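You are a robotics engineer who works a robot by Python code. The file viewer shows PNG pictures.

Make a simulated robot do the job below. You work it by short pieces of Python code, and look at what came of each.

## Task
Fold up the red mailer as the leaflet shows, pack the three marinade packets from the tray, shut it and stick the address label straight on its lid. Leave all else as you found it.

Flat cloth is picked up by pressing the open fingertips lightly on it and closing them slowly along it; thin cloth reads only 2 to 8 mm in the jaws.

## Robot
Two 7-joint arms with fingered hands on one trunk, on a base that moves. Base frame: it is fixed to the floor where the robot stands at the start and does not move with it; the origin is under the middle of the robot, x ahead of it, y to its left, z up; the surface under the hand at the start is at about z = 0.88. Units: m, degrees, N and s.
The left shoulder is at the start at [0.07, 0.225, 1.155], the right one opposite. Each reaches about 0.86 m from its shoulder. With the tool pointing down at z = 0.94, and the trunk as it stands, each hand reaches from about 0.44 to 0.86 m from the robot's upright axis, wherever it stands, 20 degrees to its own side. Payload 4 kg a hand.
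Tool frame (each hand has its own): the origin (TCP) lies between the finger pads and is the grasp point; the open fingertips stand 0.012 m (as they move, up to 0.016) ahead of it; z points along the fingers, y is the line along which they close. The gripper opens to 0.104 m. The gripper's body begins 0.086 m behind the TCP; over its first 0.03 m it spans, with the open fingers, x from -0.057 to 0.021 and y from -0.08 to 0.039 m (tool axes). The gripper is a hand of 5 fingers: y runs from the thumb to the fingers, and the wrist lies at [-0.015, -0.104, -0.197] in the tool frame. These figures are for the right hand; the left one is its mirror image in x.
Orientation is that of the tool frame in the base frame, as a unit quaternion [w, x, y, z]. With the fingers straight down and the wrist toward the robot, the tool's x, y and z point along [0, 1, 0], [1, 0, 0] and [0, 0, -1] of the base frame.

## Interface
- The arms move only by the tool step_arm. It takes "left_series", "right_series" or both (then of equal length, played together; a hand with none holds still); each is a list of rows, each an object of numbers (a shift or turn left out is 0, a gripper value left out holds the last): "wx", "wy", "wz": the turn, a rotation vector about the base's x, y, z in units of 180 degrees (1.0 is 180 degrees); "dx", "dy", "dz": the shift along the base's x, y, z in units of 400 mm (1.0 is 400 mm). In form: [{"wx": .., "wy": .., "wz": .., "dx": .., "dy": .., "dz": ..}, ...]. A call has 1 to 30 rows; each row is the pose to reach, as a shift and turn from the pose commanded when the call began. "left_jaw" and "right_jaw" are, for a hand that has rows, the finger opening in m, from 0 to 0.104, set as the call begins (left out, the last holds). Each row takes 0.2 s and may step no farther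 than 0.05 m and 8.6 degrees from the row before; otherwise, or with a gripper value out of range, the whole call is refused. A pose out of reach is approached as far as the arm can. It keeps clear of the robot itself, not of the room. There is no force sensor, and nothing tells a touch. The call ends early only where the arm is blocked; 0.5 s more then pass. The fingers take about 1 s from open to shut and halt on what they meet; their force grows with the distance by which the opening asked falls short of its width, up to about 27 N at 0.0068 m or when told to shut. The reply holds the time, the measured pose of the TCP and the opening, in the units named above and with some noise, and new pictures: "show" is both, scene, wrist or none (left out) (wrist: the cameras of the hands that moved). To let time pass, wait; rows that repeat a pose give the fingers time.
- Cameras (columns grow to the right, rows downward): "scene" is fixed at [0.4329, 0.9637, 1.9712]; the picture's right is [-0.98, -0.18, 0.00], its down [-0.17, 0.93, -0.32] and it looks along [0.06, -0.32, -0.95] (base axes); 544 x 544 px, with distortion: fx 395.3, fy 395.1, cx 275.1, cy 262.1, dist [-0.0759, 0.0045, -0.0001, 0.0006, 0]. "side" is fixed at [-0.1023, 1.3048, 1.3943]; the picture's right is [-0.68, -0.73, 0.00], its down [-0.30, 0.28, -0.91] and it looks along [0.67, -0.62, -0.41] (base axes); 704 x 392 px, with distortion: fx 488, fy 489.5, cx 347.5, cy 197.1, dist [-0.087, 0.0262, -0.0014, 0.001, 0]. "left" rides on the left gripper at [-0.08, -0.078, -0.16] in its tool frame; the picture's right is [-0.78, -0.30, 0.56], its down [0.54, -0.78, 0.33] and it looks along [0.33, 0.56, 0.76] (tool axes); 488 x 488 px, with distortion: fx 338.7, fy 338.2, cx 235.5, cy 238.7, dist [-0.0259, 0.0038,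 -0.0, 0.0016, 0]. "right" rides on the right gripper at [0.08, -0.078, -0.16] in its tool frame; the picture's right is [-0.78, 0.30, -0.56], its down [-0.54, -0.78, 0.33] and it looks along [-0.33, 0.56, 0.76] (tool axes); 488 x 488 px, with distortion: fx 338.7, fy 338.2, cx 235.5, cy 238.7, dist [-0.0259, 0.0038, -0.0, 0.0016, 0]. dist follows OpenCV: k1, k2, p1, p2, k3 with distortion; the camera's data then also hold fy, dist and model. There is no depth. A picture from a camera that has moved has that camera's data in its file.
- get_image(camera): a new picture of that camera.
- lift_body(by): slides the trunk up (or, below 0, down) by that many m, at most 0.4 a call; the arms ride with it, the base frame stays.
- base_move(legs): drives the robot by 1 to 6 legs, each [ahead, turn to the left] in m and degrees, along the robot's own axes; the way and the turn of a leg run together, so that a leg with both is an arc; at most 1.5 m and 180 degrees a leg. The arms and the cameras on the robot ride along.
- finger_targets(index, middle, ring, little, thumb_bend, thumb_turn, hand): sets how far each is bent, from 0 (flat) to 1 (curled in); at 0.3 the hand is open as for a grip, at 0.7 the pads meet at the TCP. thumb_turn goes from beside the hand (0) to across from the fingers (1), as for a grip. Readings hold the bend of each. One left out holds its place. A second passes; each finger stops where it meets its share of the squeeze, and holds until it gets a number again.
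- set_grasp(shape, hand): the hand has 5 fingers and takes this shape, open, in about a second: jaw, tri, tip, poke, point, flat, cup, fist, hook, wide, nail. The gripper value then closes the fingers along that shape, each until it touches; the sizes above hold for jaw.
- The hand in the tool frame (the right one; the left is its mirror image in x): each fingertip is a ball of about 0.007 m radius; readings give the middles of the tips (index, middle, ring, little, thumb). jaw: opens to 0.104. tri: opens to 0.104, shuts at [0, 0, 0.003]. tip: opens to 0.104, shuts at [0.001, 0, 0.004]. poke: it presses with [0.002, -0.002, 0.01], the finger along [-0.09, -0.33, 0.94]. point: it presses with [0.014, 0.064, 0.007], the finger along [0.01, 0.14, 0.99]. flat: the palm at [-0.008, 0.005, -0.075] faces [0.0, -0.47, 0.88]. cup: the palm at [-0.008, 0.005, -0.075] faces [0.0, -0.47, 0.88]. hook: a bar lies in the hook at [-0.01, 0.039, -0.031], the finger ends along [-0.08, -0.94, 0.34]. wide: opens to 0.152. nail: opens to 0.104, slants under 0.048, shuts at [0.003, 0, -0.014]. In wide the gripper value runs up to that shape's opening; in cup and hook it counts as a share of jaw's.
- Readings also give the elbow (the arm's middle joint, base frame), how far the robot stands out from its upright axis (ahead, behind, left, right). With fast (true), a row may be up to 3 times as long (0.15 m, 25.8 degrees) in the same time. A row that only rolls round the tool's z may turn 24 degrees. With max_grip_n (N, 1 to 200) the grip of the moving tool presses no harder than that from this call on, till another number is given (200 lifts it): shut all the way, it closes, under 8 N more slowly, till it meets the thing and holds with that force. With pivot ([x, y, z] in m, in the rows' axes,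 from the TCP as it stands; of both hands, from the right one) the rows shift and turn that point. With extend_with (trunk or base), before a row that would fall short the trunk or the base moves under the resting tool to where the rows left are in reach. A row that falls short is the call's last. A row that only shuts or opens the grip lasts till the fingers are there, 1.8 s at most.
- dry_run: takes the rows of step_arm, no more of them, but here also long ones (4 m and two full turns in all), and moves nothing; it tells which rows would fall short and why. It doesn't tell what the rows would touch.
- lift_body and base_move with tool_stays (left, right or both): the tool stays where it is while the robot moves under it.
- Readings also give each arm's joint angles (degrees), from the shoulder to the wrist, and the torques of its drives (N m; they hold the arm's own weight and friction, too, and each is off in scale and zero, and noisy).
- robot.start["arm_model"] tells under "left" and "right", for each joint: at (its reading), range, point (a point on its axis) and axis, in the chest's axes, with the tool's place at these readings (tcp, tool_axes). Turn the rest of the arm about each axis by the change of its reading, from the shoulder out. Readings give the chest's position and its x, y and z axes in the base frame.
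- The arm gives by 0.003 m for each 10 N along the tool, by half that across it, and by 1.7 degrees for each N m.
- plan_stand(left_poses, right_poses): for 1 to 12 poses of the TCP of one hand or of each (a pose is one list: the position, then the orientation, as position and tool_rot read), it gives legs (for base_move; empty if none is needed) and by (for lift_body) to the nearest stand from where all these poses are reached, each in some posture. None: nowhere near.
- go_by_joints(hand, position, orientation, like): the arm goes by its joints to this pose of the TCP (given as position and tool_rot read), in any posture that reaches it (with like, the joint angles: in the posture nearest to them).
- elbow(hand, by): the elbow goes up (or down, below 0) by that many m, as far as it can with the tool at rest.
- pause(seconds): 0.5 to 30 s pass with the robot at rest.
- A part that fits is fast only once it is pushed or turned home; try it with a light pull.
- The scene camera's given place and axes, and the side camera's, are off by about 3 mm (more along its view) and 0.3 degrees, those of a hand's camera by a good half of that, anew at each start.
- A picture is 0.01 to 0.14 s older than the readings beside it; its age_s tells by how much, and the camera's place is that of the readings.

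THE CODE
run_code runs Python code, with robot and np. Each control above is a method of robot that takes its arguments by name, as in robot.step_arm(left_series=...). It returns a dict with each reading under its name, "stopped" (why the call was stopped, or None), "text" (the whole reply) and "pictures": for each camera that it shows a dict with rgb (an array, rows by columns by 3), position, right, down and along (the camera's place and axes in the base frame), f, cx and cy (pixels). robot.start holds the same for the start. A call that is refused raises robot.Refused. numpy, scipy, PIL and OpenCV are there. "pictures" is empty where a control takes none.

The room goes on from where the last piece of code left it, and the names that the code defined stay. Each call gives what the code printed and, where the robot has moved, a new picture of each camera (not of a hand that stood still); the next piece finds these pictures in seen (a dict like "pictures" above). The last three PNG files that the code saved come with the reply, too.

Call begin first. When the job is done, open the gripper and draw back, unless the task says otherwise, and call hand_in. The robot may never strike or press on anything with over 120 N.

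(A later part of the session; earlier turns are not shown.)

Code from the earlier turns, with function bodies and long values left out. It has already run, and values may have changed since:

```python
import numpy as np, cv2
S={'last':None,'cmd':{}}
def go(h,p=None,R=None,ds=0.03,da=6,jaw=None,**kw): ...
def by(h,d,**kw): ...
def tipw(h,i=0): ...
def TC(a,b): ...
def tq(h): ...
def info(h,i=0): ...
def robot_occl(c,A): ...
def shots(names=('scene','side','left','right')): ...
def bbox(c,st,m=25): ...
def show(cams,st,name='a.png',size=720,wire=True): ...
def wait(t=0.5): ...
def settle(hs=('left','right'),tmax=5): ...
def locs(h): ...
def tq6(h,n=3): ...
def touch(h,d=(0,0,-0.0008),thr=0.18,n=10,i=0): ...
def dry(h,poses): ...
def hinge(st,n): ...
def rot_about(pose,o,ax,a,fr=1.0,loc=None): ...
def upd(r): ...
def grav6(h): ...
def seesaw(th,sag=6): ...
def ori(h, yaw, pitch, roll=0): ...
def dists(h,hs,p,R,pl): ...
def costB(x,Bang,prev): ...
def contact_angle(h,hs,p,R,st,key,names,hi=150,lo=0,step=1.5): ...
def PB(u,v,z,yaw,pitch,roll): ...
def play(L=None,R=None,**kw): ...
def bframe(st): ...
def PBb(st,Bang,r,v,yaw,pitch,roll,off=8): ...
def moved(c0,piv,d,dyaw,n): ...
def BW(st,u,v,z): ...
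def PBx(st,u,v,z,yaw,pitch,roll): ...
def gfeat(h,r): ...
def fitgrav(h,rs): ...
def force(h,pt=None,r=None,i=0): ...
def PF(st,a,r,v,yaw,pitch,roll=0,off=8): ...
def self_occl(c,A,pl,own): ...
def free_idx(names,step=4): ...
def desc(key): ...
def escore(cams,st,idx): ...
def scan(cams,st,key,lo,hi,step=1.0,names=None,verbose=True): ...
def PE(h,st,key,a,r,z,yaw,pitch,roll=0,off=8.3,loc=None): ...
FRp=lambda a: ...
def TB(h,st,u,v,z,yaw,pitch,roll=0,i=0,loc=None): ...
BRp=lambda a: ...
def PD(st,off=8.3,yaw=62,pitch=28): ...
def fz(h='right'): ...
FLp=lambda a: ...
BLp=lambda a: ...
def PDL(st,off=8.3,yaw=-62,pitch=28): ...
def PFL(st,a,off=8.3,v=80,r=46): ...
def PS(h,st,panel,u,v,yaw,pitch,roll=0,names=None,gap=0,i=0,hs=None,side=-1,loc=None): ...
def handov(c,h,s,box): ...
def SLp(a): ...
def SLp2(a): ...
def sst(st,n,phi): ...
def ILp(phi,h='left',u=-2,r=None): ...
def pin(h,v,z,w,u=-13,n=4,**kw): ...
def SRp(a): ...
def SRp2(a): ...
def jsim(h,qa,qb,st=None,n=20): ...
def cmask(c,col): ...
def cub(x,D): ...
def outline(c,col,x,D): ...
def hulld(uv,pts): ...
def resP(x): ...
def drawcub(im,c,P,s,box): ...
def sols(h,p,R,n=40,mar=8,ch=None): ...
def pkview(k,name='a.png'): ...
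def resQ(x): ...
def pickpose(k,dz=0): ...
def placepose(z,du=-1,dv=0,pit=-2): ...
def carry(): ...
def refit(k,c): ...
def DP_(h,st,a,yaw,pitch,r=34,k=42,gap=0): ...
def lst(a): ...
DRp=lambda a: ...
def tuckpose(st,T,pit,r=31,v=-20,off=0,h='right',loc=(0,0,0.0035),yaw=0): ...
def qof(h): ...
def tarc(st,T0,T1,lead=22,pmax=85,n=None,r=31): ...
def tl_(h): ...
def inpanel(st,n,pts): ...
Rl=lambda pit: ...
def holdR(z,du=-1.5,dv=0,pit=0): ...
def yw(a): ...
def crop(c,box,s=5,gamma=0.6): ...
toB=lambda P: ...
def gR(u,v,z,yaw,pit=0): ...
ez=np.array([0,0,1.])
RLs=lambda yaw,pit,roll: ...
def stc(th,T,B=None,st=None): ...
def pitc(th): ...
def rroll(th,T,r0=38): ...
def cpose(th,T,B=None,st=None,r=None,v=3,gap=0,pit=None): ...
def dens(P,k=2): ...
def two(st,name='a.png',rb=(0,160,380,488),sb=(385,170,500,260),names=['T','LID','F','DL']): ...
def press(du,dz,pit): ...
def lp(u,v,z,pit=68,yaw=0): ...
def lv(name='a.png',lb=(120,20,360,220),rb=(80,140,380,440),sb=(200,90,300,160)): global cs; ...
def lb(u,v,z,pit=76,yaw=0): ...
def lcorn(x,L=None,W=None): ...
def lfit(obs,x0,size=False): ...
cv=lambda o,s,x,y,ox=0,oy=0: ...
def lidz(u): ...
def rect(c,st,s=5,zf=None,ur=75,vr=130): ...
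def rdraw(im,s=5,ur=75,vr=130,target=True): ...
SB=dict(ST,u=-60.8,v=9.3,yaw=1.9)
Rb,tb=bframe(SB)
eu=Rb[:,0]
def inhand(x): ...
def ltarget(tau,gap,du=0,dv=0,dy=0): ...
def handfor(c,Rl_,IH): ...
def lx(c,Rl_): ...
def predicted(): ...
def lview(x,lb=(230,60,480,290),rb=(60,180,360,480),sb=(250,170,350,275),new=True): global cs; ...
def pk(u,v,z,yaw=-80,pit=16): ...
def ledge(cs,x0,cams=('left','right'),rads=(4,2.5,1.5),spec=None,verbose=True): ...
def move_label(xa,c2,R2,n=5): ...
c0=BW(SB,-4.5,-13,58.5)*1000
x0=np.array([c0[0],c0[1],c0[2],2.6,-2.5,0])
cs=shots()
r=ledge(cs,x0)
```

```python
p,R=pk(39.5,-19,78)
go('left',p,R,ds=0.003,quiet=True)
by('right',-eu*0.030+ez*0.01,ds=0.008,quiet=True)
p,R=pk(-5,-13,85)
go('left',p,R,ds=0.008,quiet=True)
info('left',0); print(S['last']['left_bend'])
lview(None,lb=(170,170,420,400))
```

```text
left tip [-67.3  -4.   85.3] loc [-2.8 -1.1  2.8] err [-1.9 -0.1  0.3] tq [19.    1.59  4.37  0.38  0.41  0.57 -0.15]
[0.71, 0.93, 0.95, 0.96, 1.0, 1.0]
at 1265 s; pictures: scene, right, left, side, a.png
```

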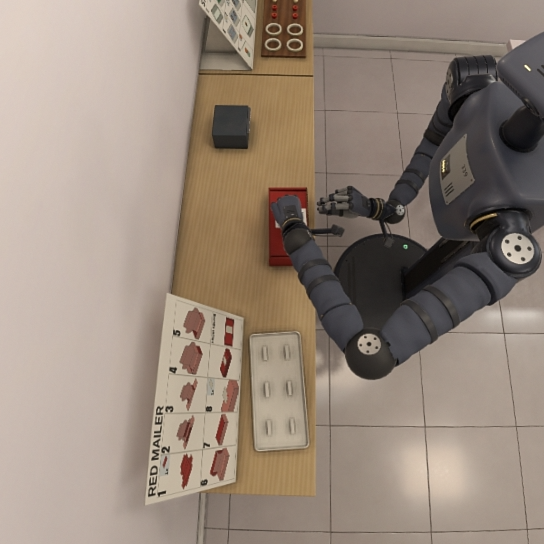

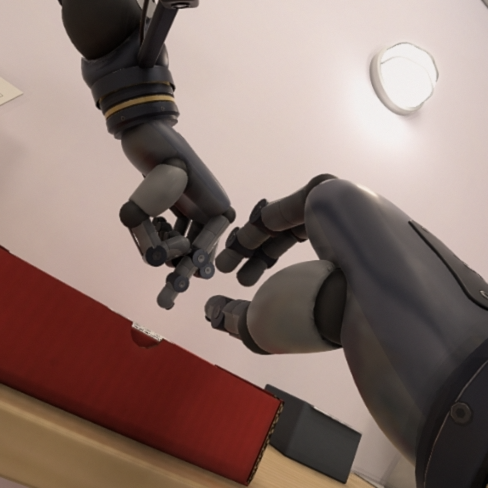

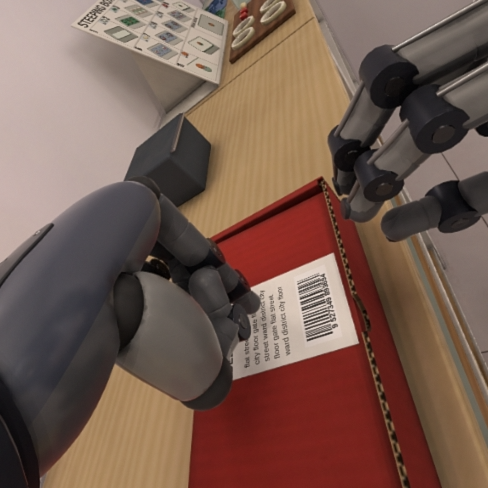

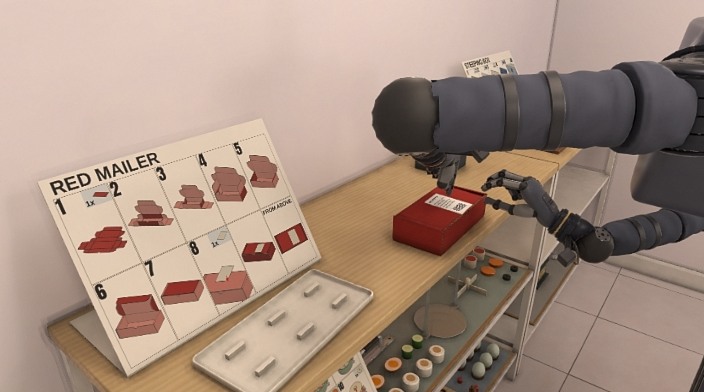

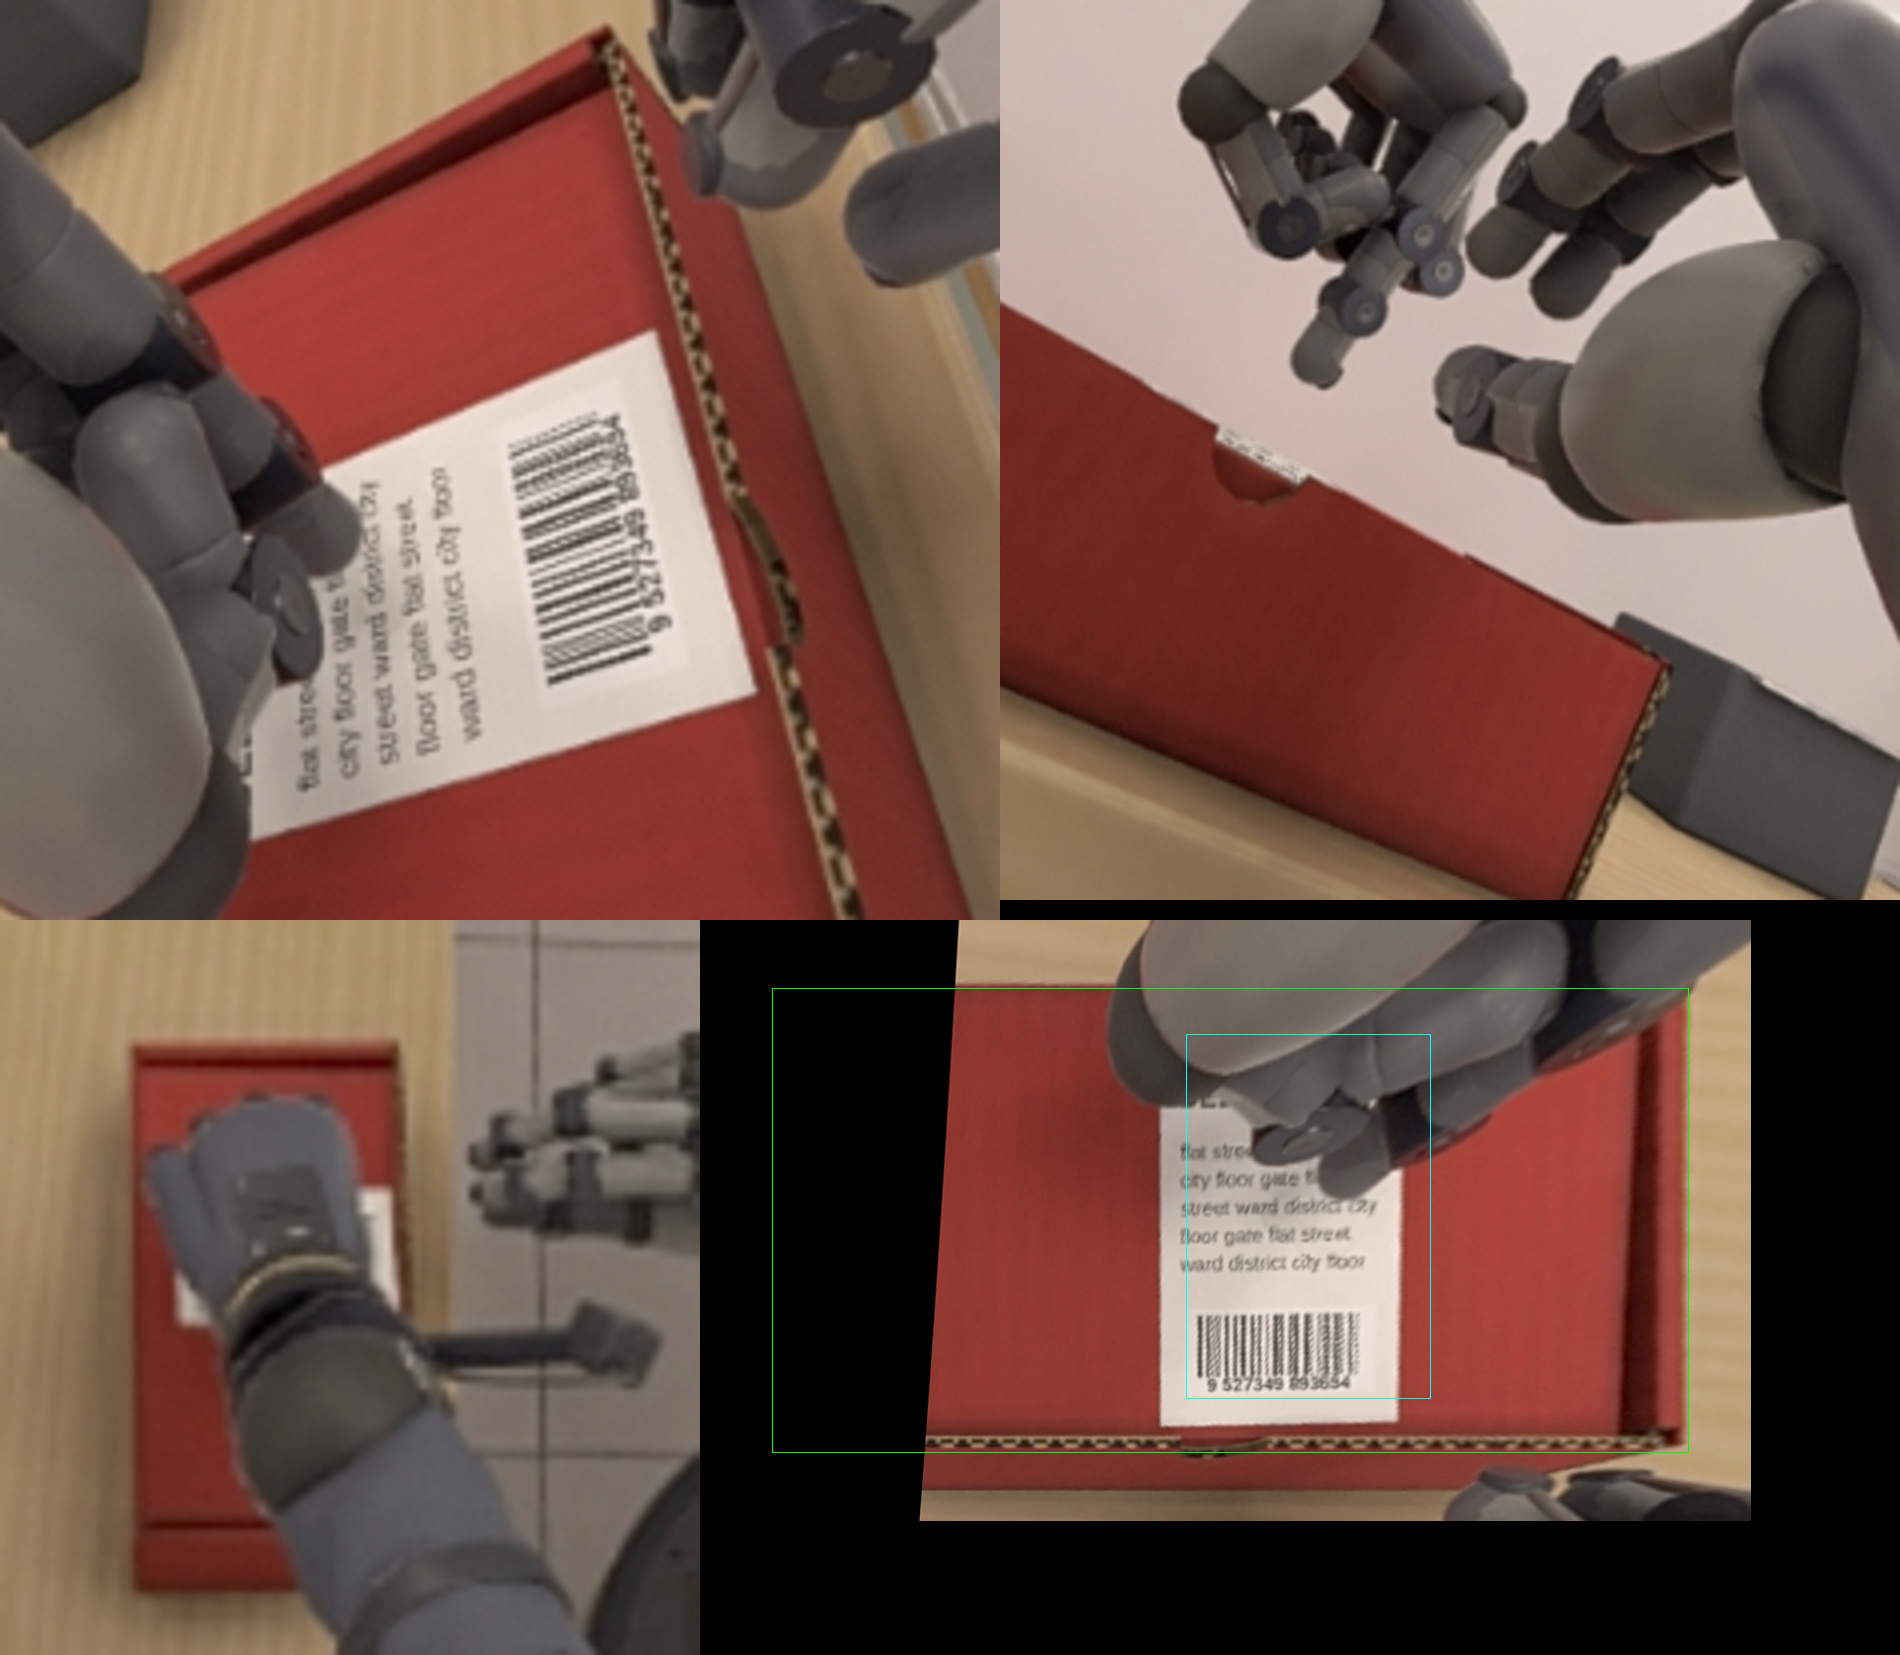

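```python
for z in (72,68,66.5,65.5,64.5):
    p,R=pk(-3,-13,z)
    go('left',p,R,ds=0.004,quiet=True)
    info('left',0); print(S['last']['left_bend'][0])
lview(None,lb=(170,170,420,400))
```

```text
left tip [-66.4  -3.6  71.2] loc [-2.8 -1.1  2.8] err [-3.1  0.2 -0.8] tq [19.27  1.58  4.33  0.51  0.22  0.67 -0.12]
0.71
left tip [-65.8  -4.3  67.5] loc [-2.8 -1.1  2.8] err [-2.5 -0.5 -0.5] tq [19.53  1.44  4.31  0.74  0.3   0.65 -0.06]
0.71
left tip [-64.6  -3.9  67.6] loc [-2.8 -1.1  2.8] err [-1.3 -0.1  1.1] tq [18.95  1.19  4.25  0.56  0.23  0.66 -0.1 ]
0.71
left tip [-64.4  -4.4  65.5] loc [-2.8 -1.1  2.8] err [-1.1 -0.6  0. ] tq [18.54  1.32  4.27  0.41  0.26  0.59 -0.15]
0.71
left tip [-65.1  -4.2  63.9] loc [-2.8 -1.1  2.8] err [-1.8 -0.4 -0.6] tq [18.76  1.15  4.07  0.32  0.37  0.48 -0.17]
0.71
at 1268 s; pictures: scene, left, side, a.png
```

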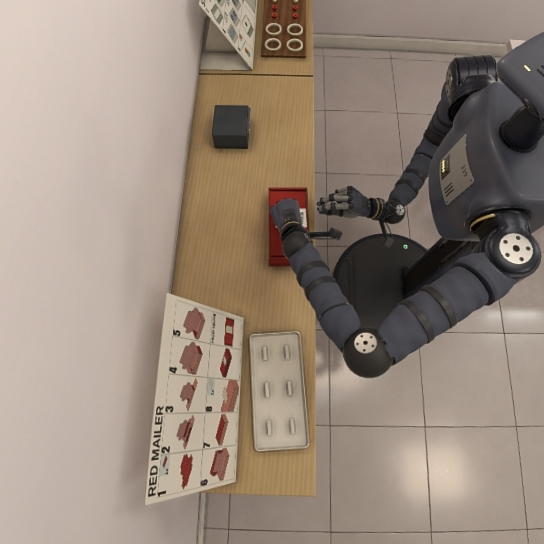

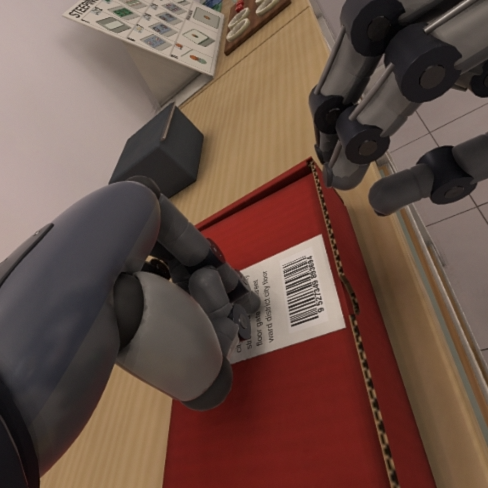

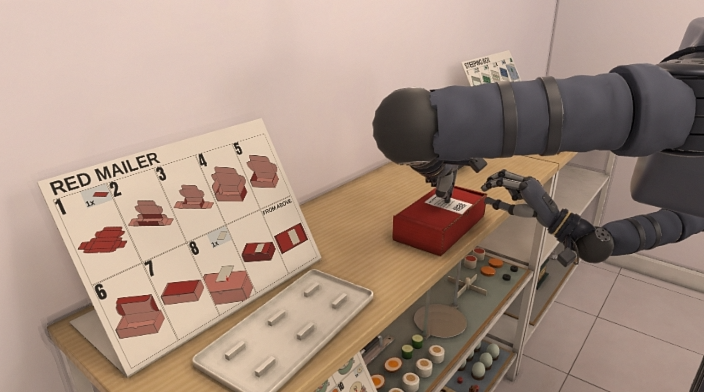

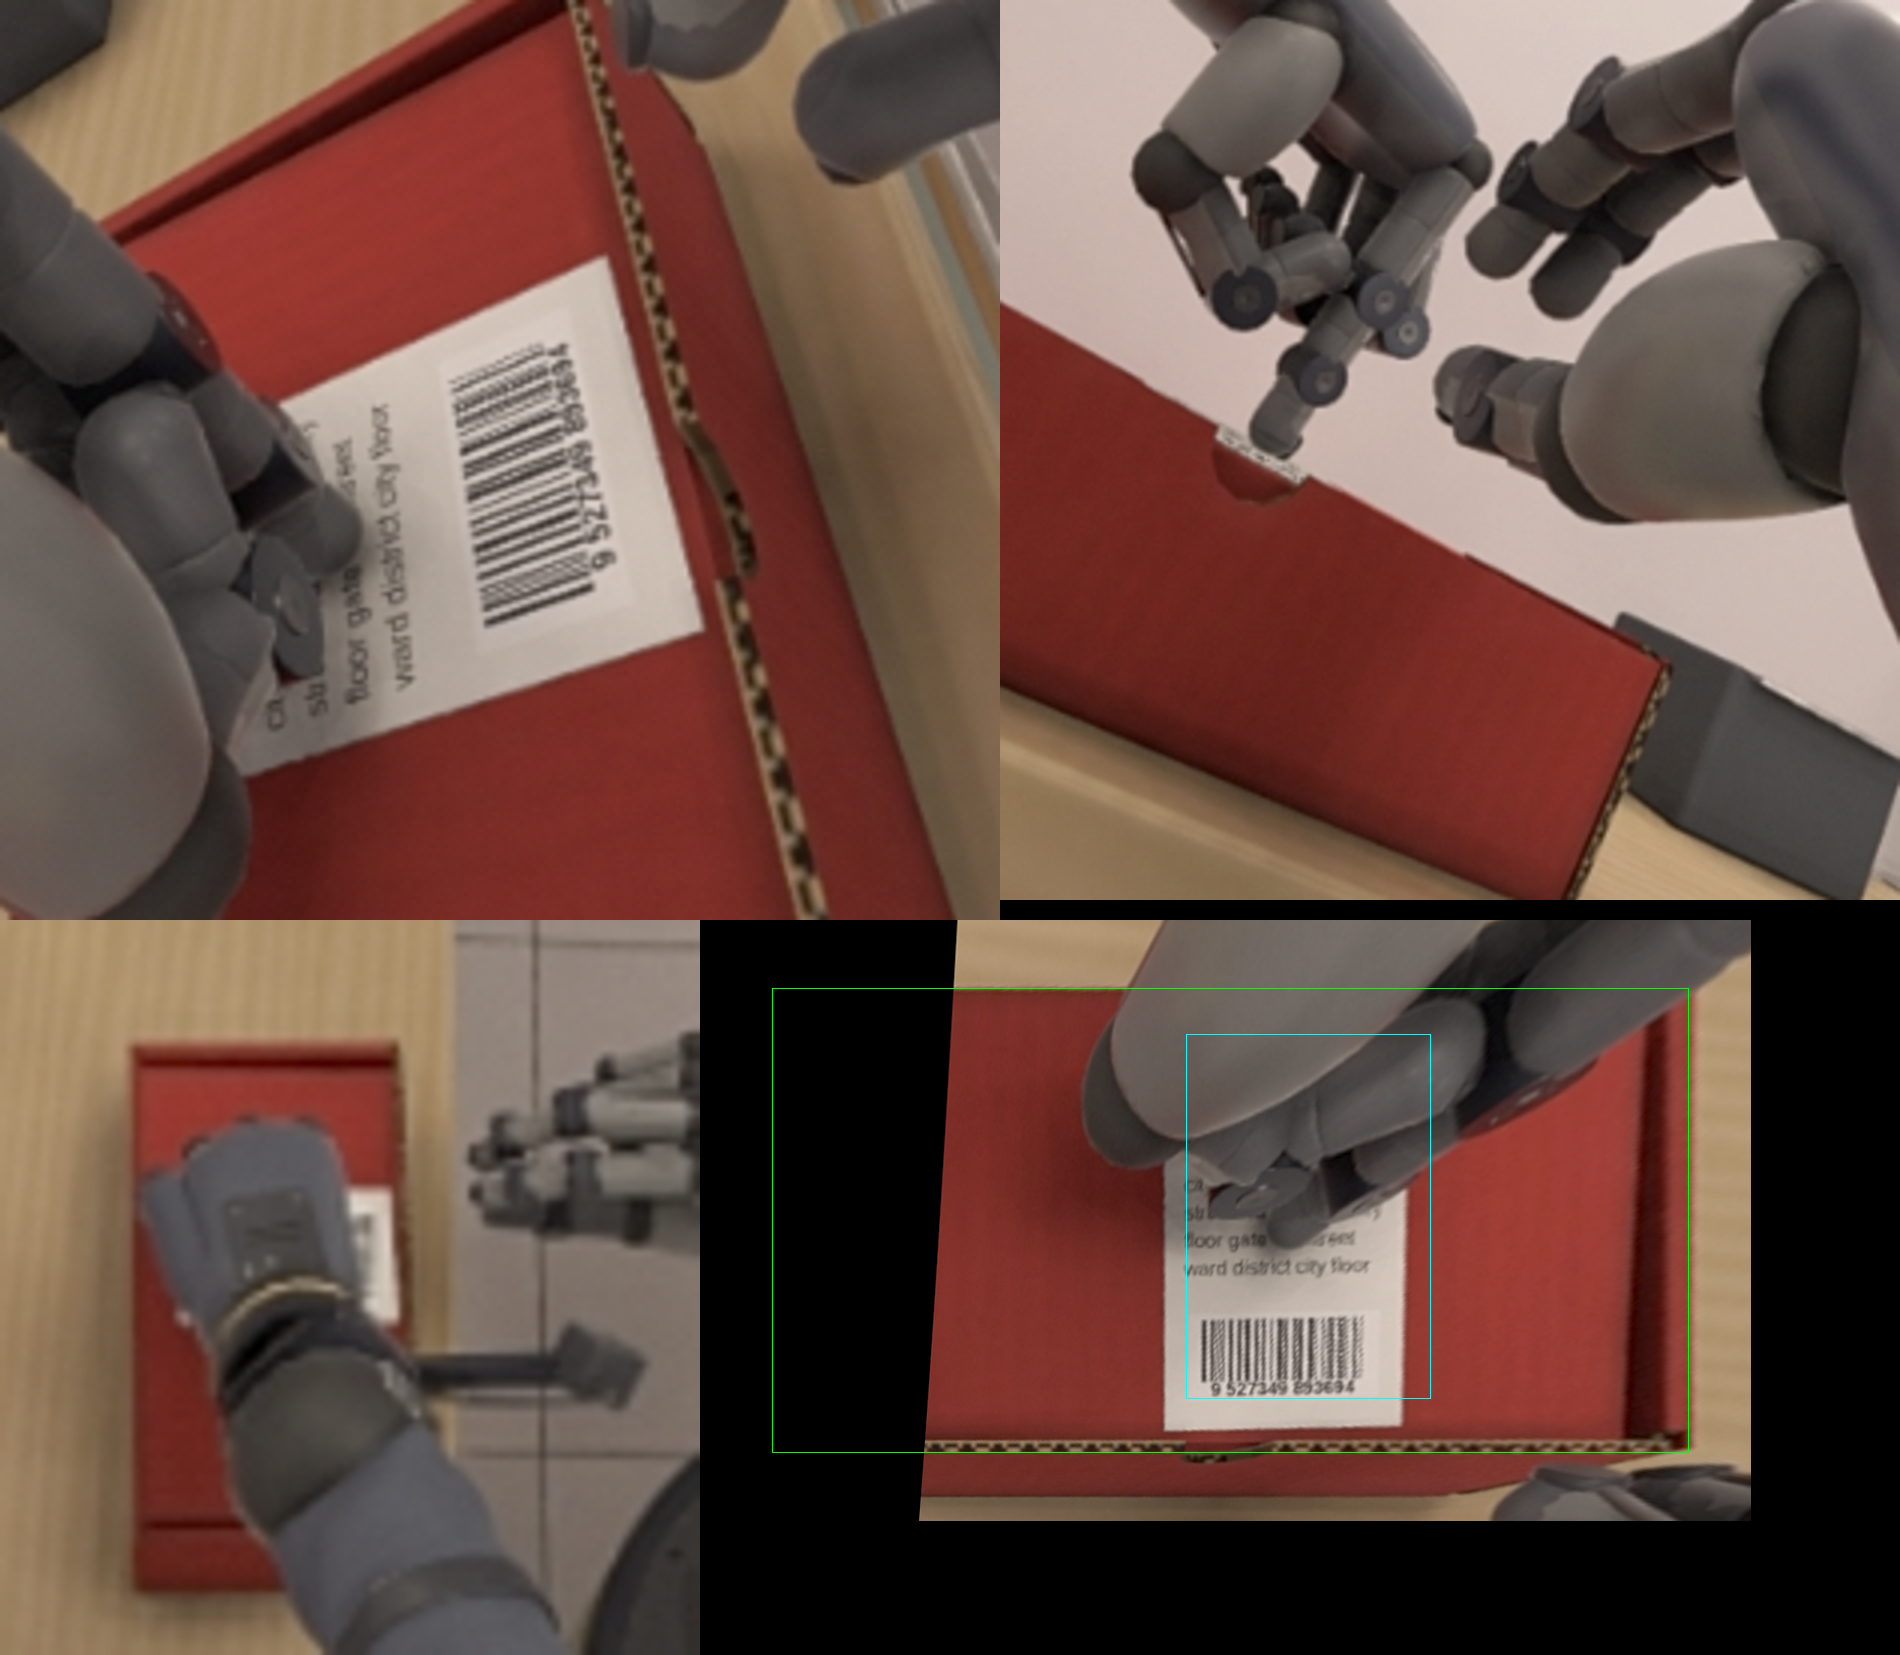

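```python
p,R=pk(1,-17,64.4)
go('left',p,R,ds=0.001,quiet=True)
info('left',0); print(S['last']['left_bend'][0])
lview(None,lb=(170,170,420,400))
```

```text
left tip [-59.1  -9.8  65.1] loc [-1.8  0.2  3.3] err [-1.2 -1.   0.8] tq [18.05  0.98  3.78  0.18  0.18  0.5  -0.19]
0.71
at 1270 s; pictures: scene, left, side, a.png
```

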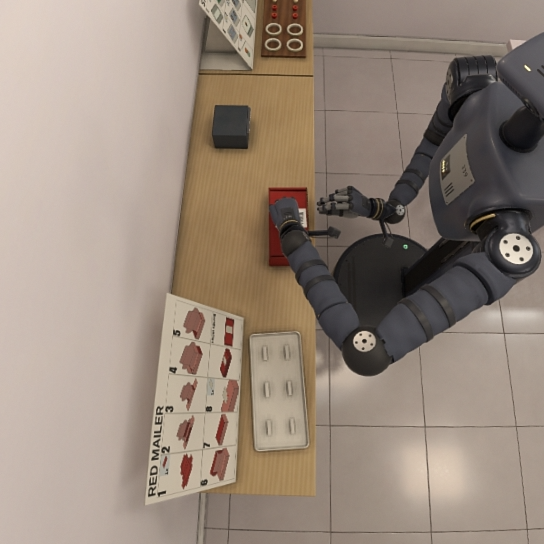

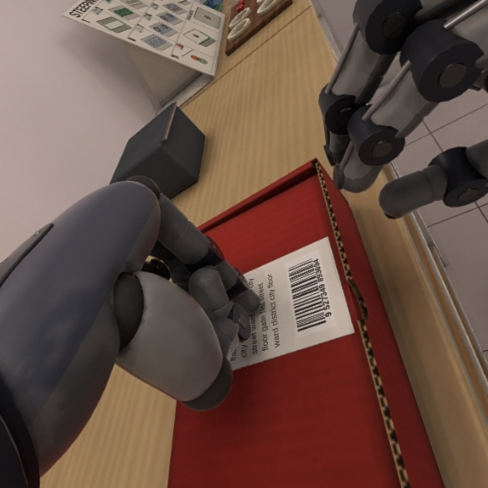

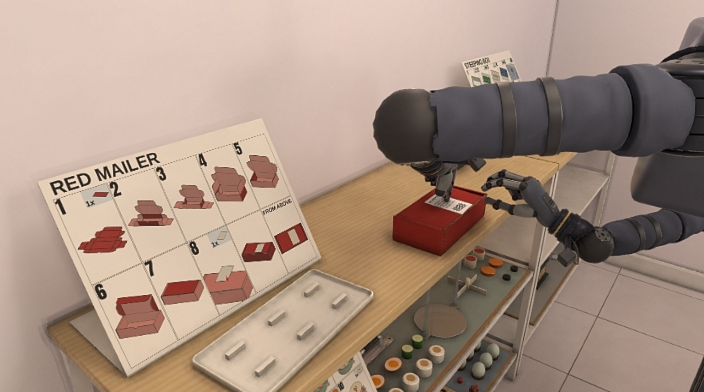

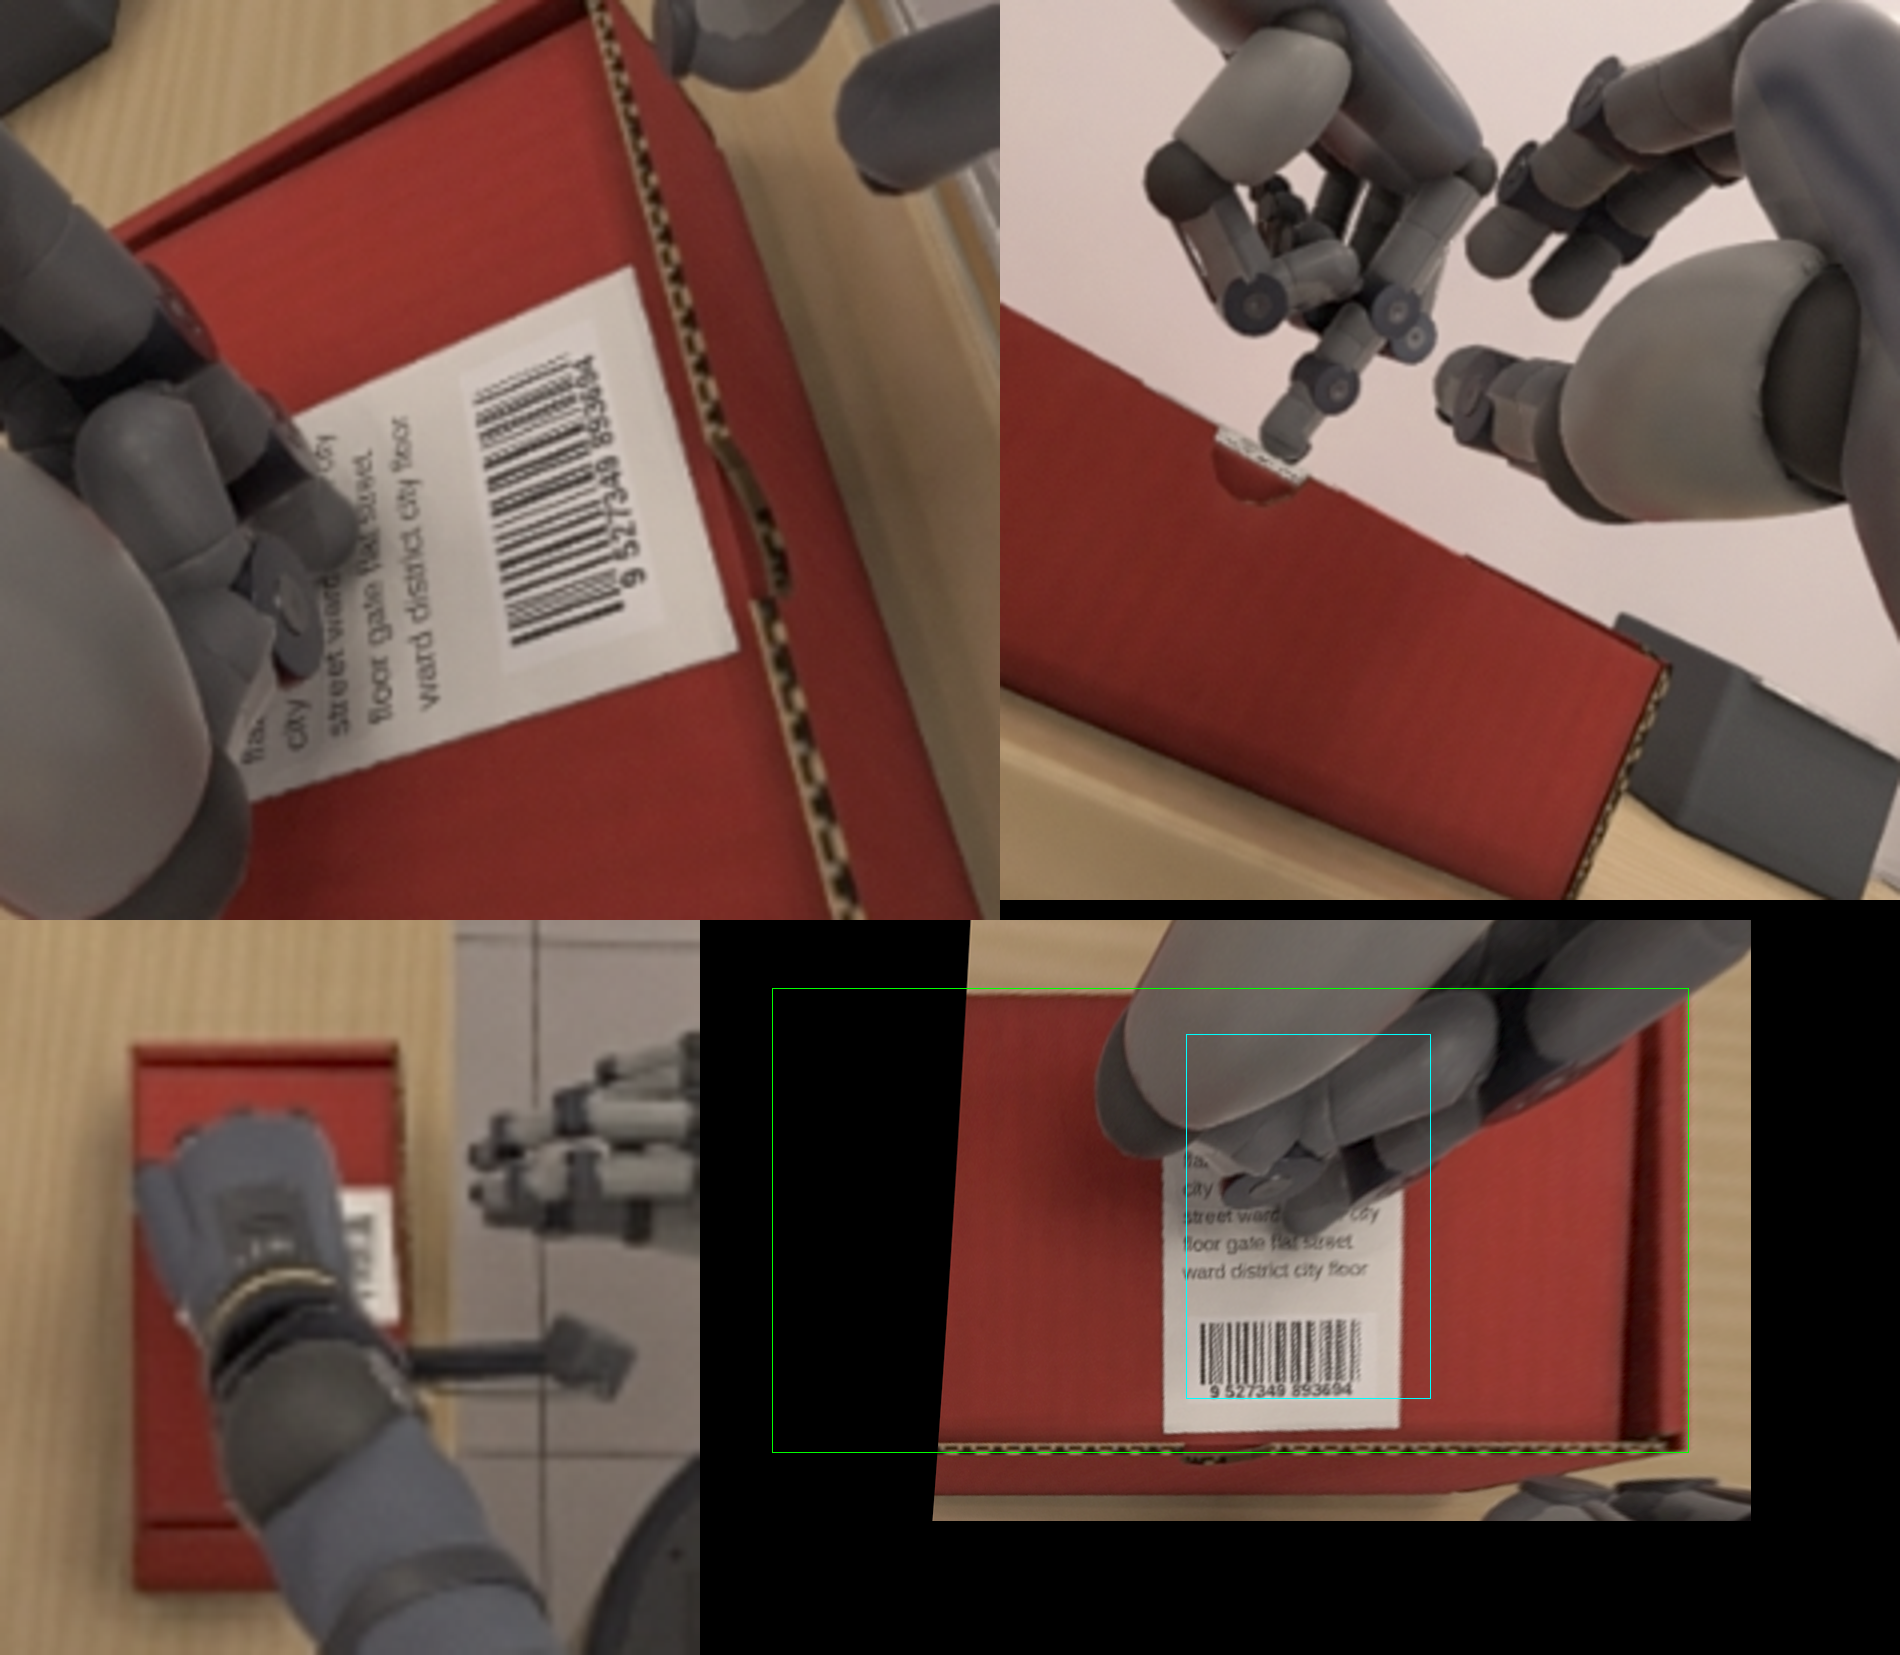

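```python
p,R=pk(1,-17,63.2)
go('left',p,R,ds=0.001,quiet=True)
info('left',0); print(S['last']['left_bend'][0])
p,R=pk(5,-21,63.3)
go('left',p,R,ds=0.001,quiet=True)
info('left',0); print(S['last']['left_bend'][0])
lview(None,lb=(170,170,420,400))
```

```text
left tip [-58.9 -10.4  65.2] loc [-1.8  1.3  3.1] err [ 0.  -1.8  1.5] tq [17.84  2.29  3.46  0.25  0.15  0.32 -0.18]
0.7
left tip [-56.8 -10.7  65.4] loc [-2.3  0.2  2.6] err [-1.1 -0.2  1.9] tq [17.45  1.69  3.15 -0.57 -0.12  0.44 -0.28]
0.71
at 1272 s; pictures: scene, left, side, a.png
```

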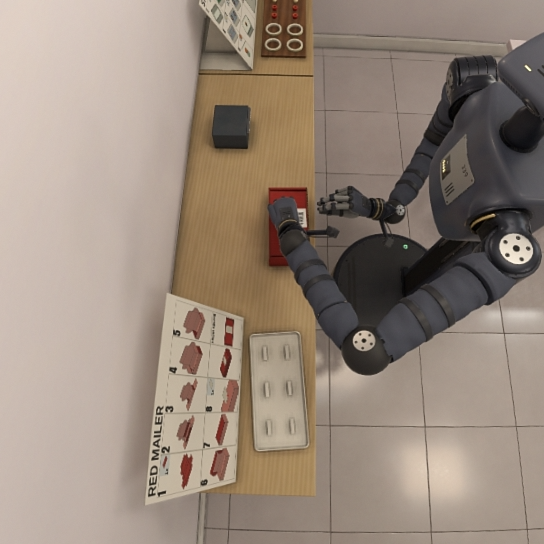

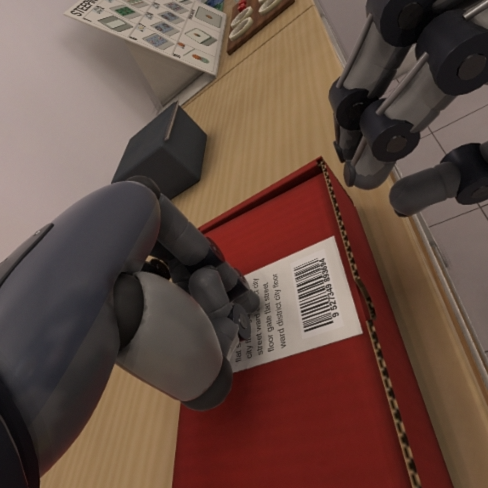

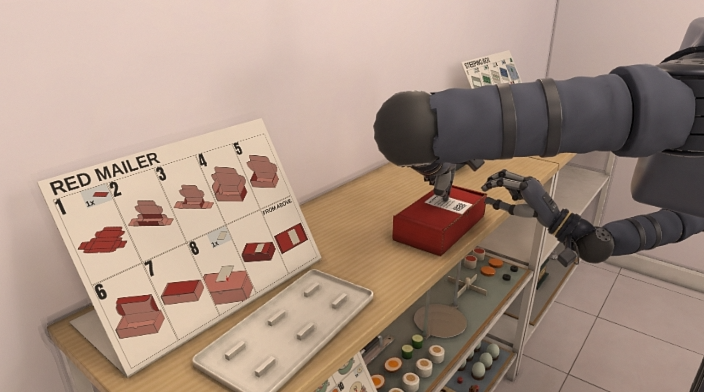

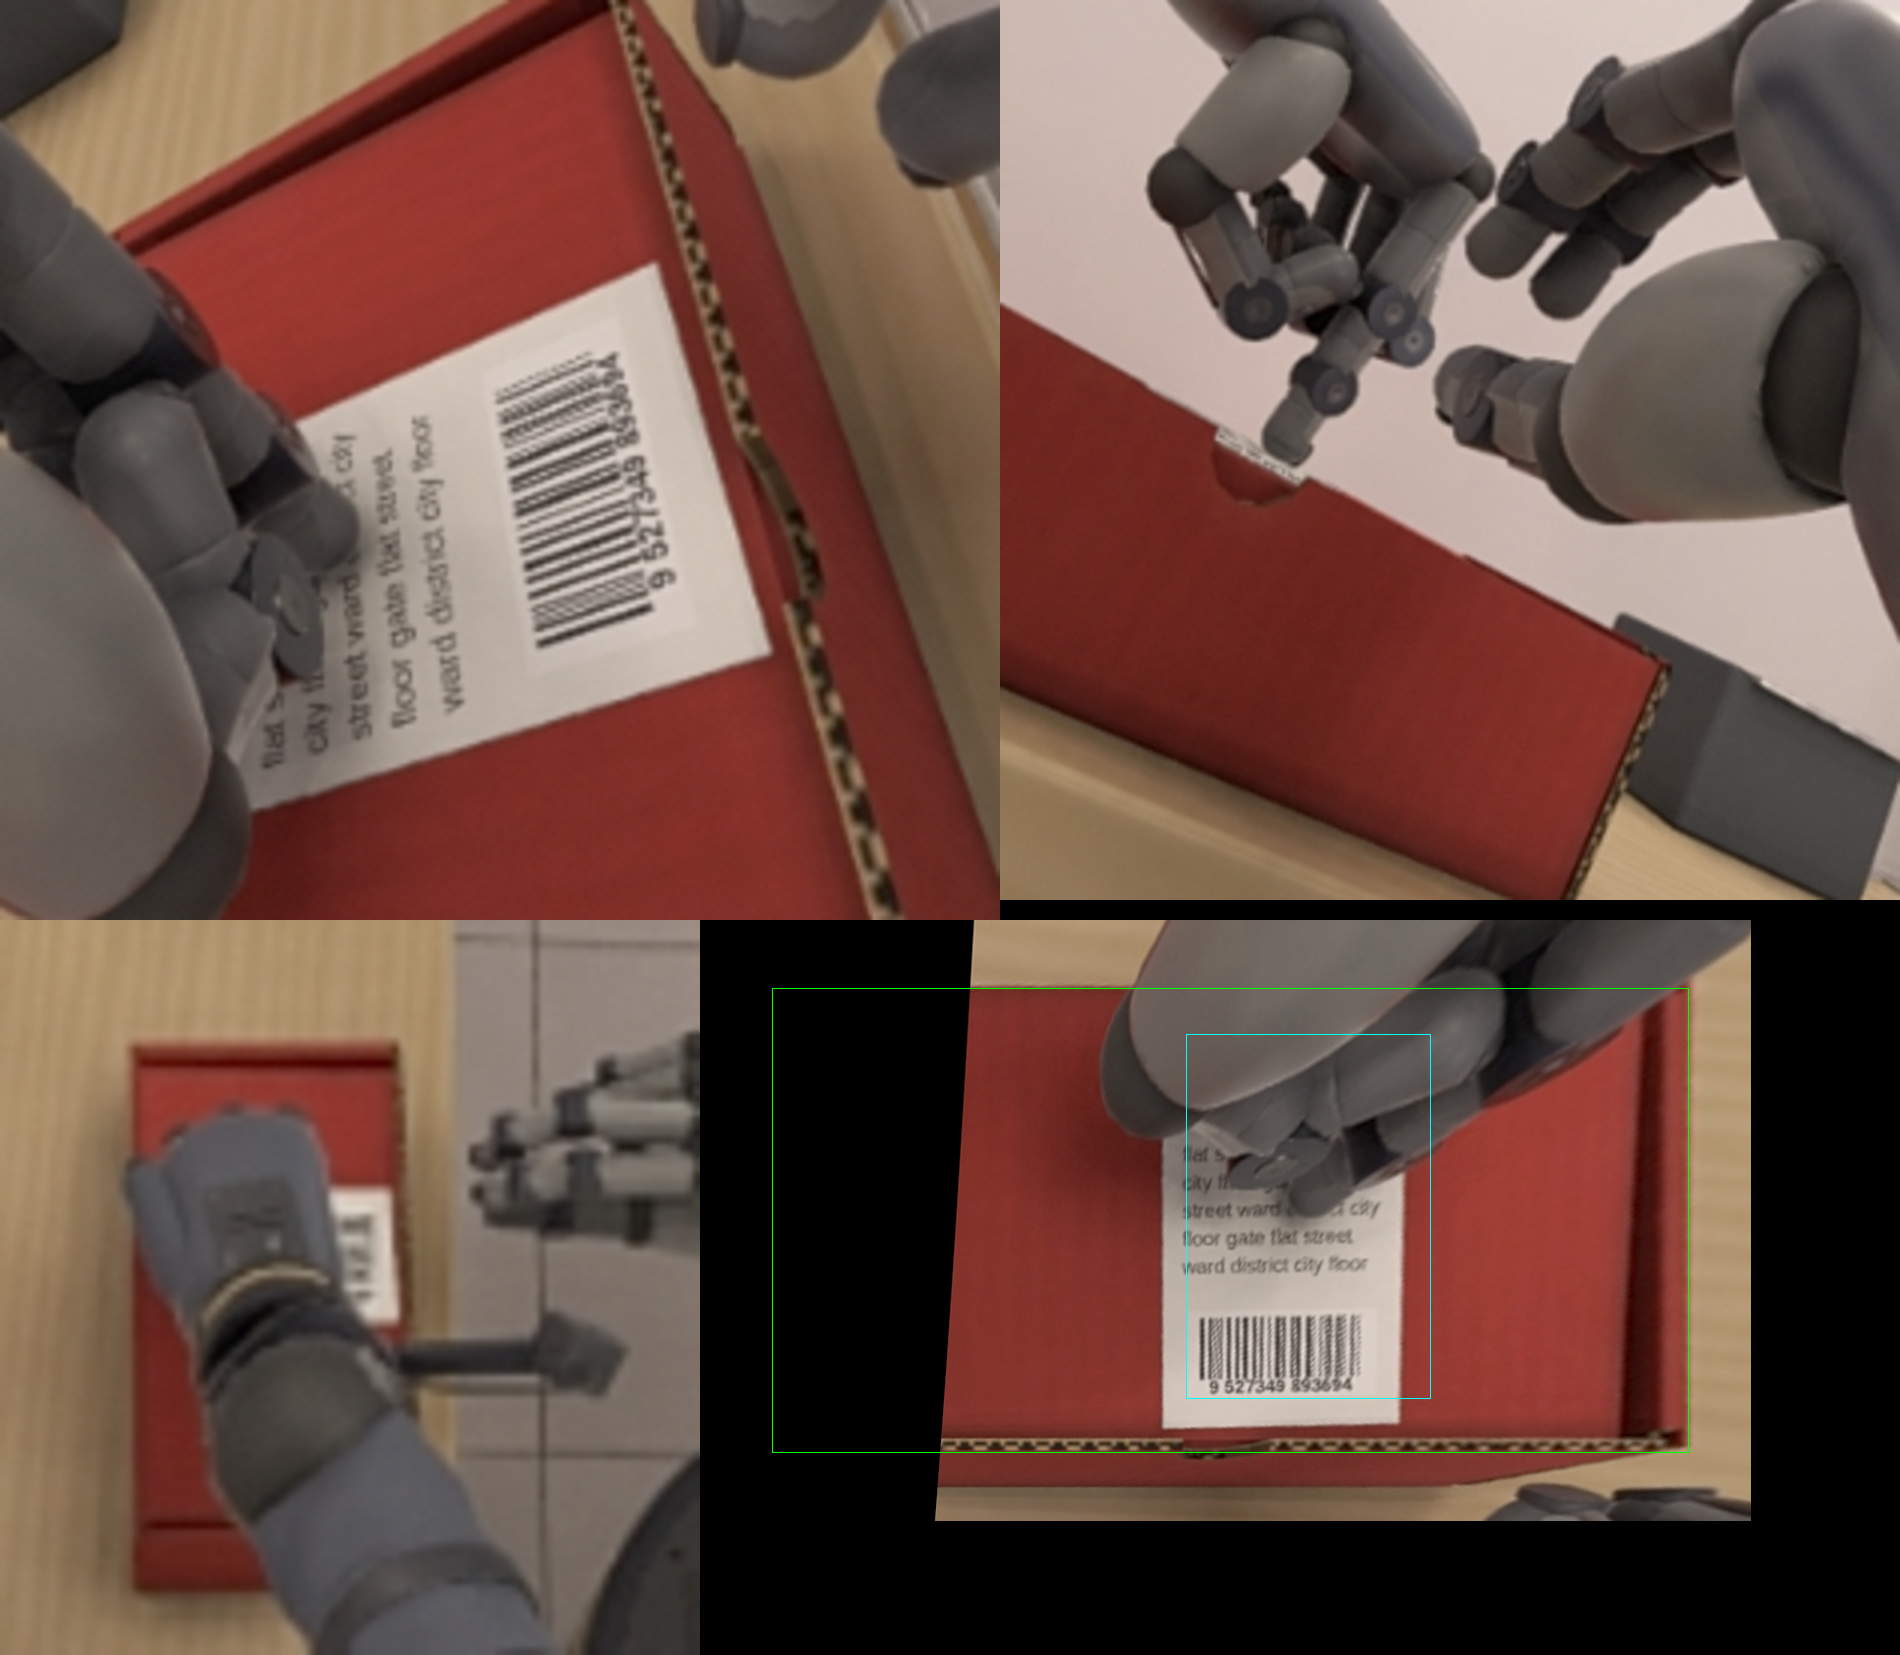

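```python
def zc(u): return 65.1+0.055*u
def press(u,v,over=3.5):
    p,R=pk(u,v,zc(u)+8); go('left',p,R,ds=0.012,quiet=True)
    t0=tq('left')
    p,R=pk(u,v,zc(u)+1); go('left',p,R,ds=0.004,quiet=True)
    p,R=pk(u,v,zc(u)-over); go('left',p,R,ds=0.0015,quiet=True)
    wait(0.8)
    tb_=(tipw('left',0)-tb)@Rb*1000
    print((u,v),'tip',tb_.round(1),'exp z %.1f'%zc(u),'dtq',(tq('left')-t0).round(2),'bend',S['last']['left_bend'][0])
    p,R=pk(u,v,zc(u)+8); go('left',p,R,ds=0.004,quiet=True)
p,R=pk(4,-19,74); go('left',p,R,ds=0.004,quiet=True)
press(-5,-13,4.5)
press(27,7)
press(28,-32)
lview(None,lb=(170,170,420,400))
```

```text
(-5, -13) tip [ -5.2 -13.5  64.1] exp z 64.8 dtq [-4.44  0.41 -3.   -0.89 -0.8  -0.66 -0.18] bend 0.71
(27, 7) tip [25.3  7.3 66.4] exp z 66.6 dtq [-3.75  0.1  -1.52 -0.32 -0.17 -0.52 -0.09] bend 0.71
(28, -32) tip [ 26.4 -32.1  65.6] exp z 66.6 dtq [-2.64  0.07 -1.82 -0.49 -0.42 -0.36 -0.03] bend 0.71
at 1287 s; pictures: scene, left, side, a.png
```

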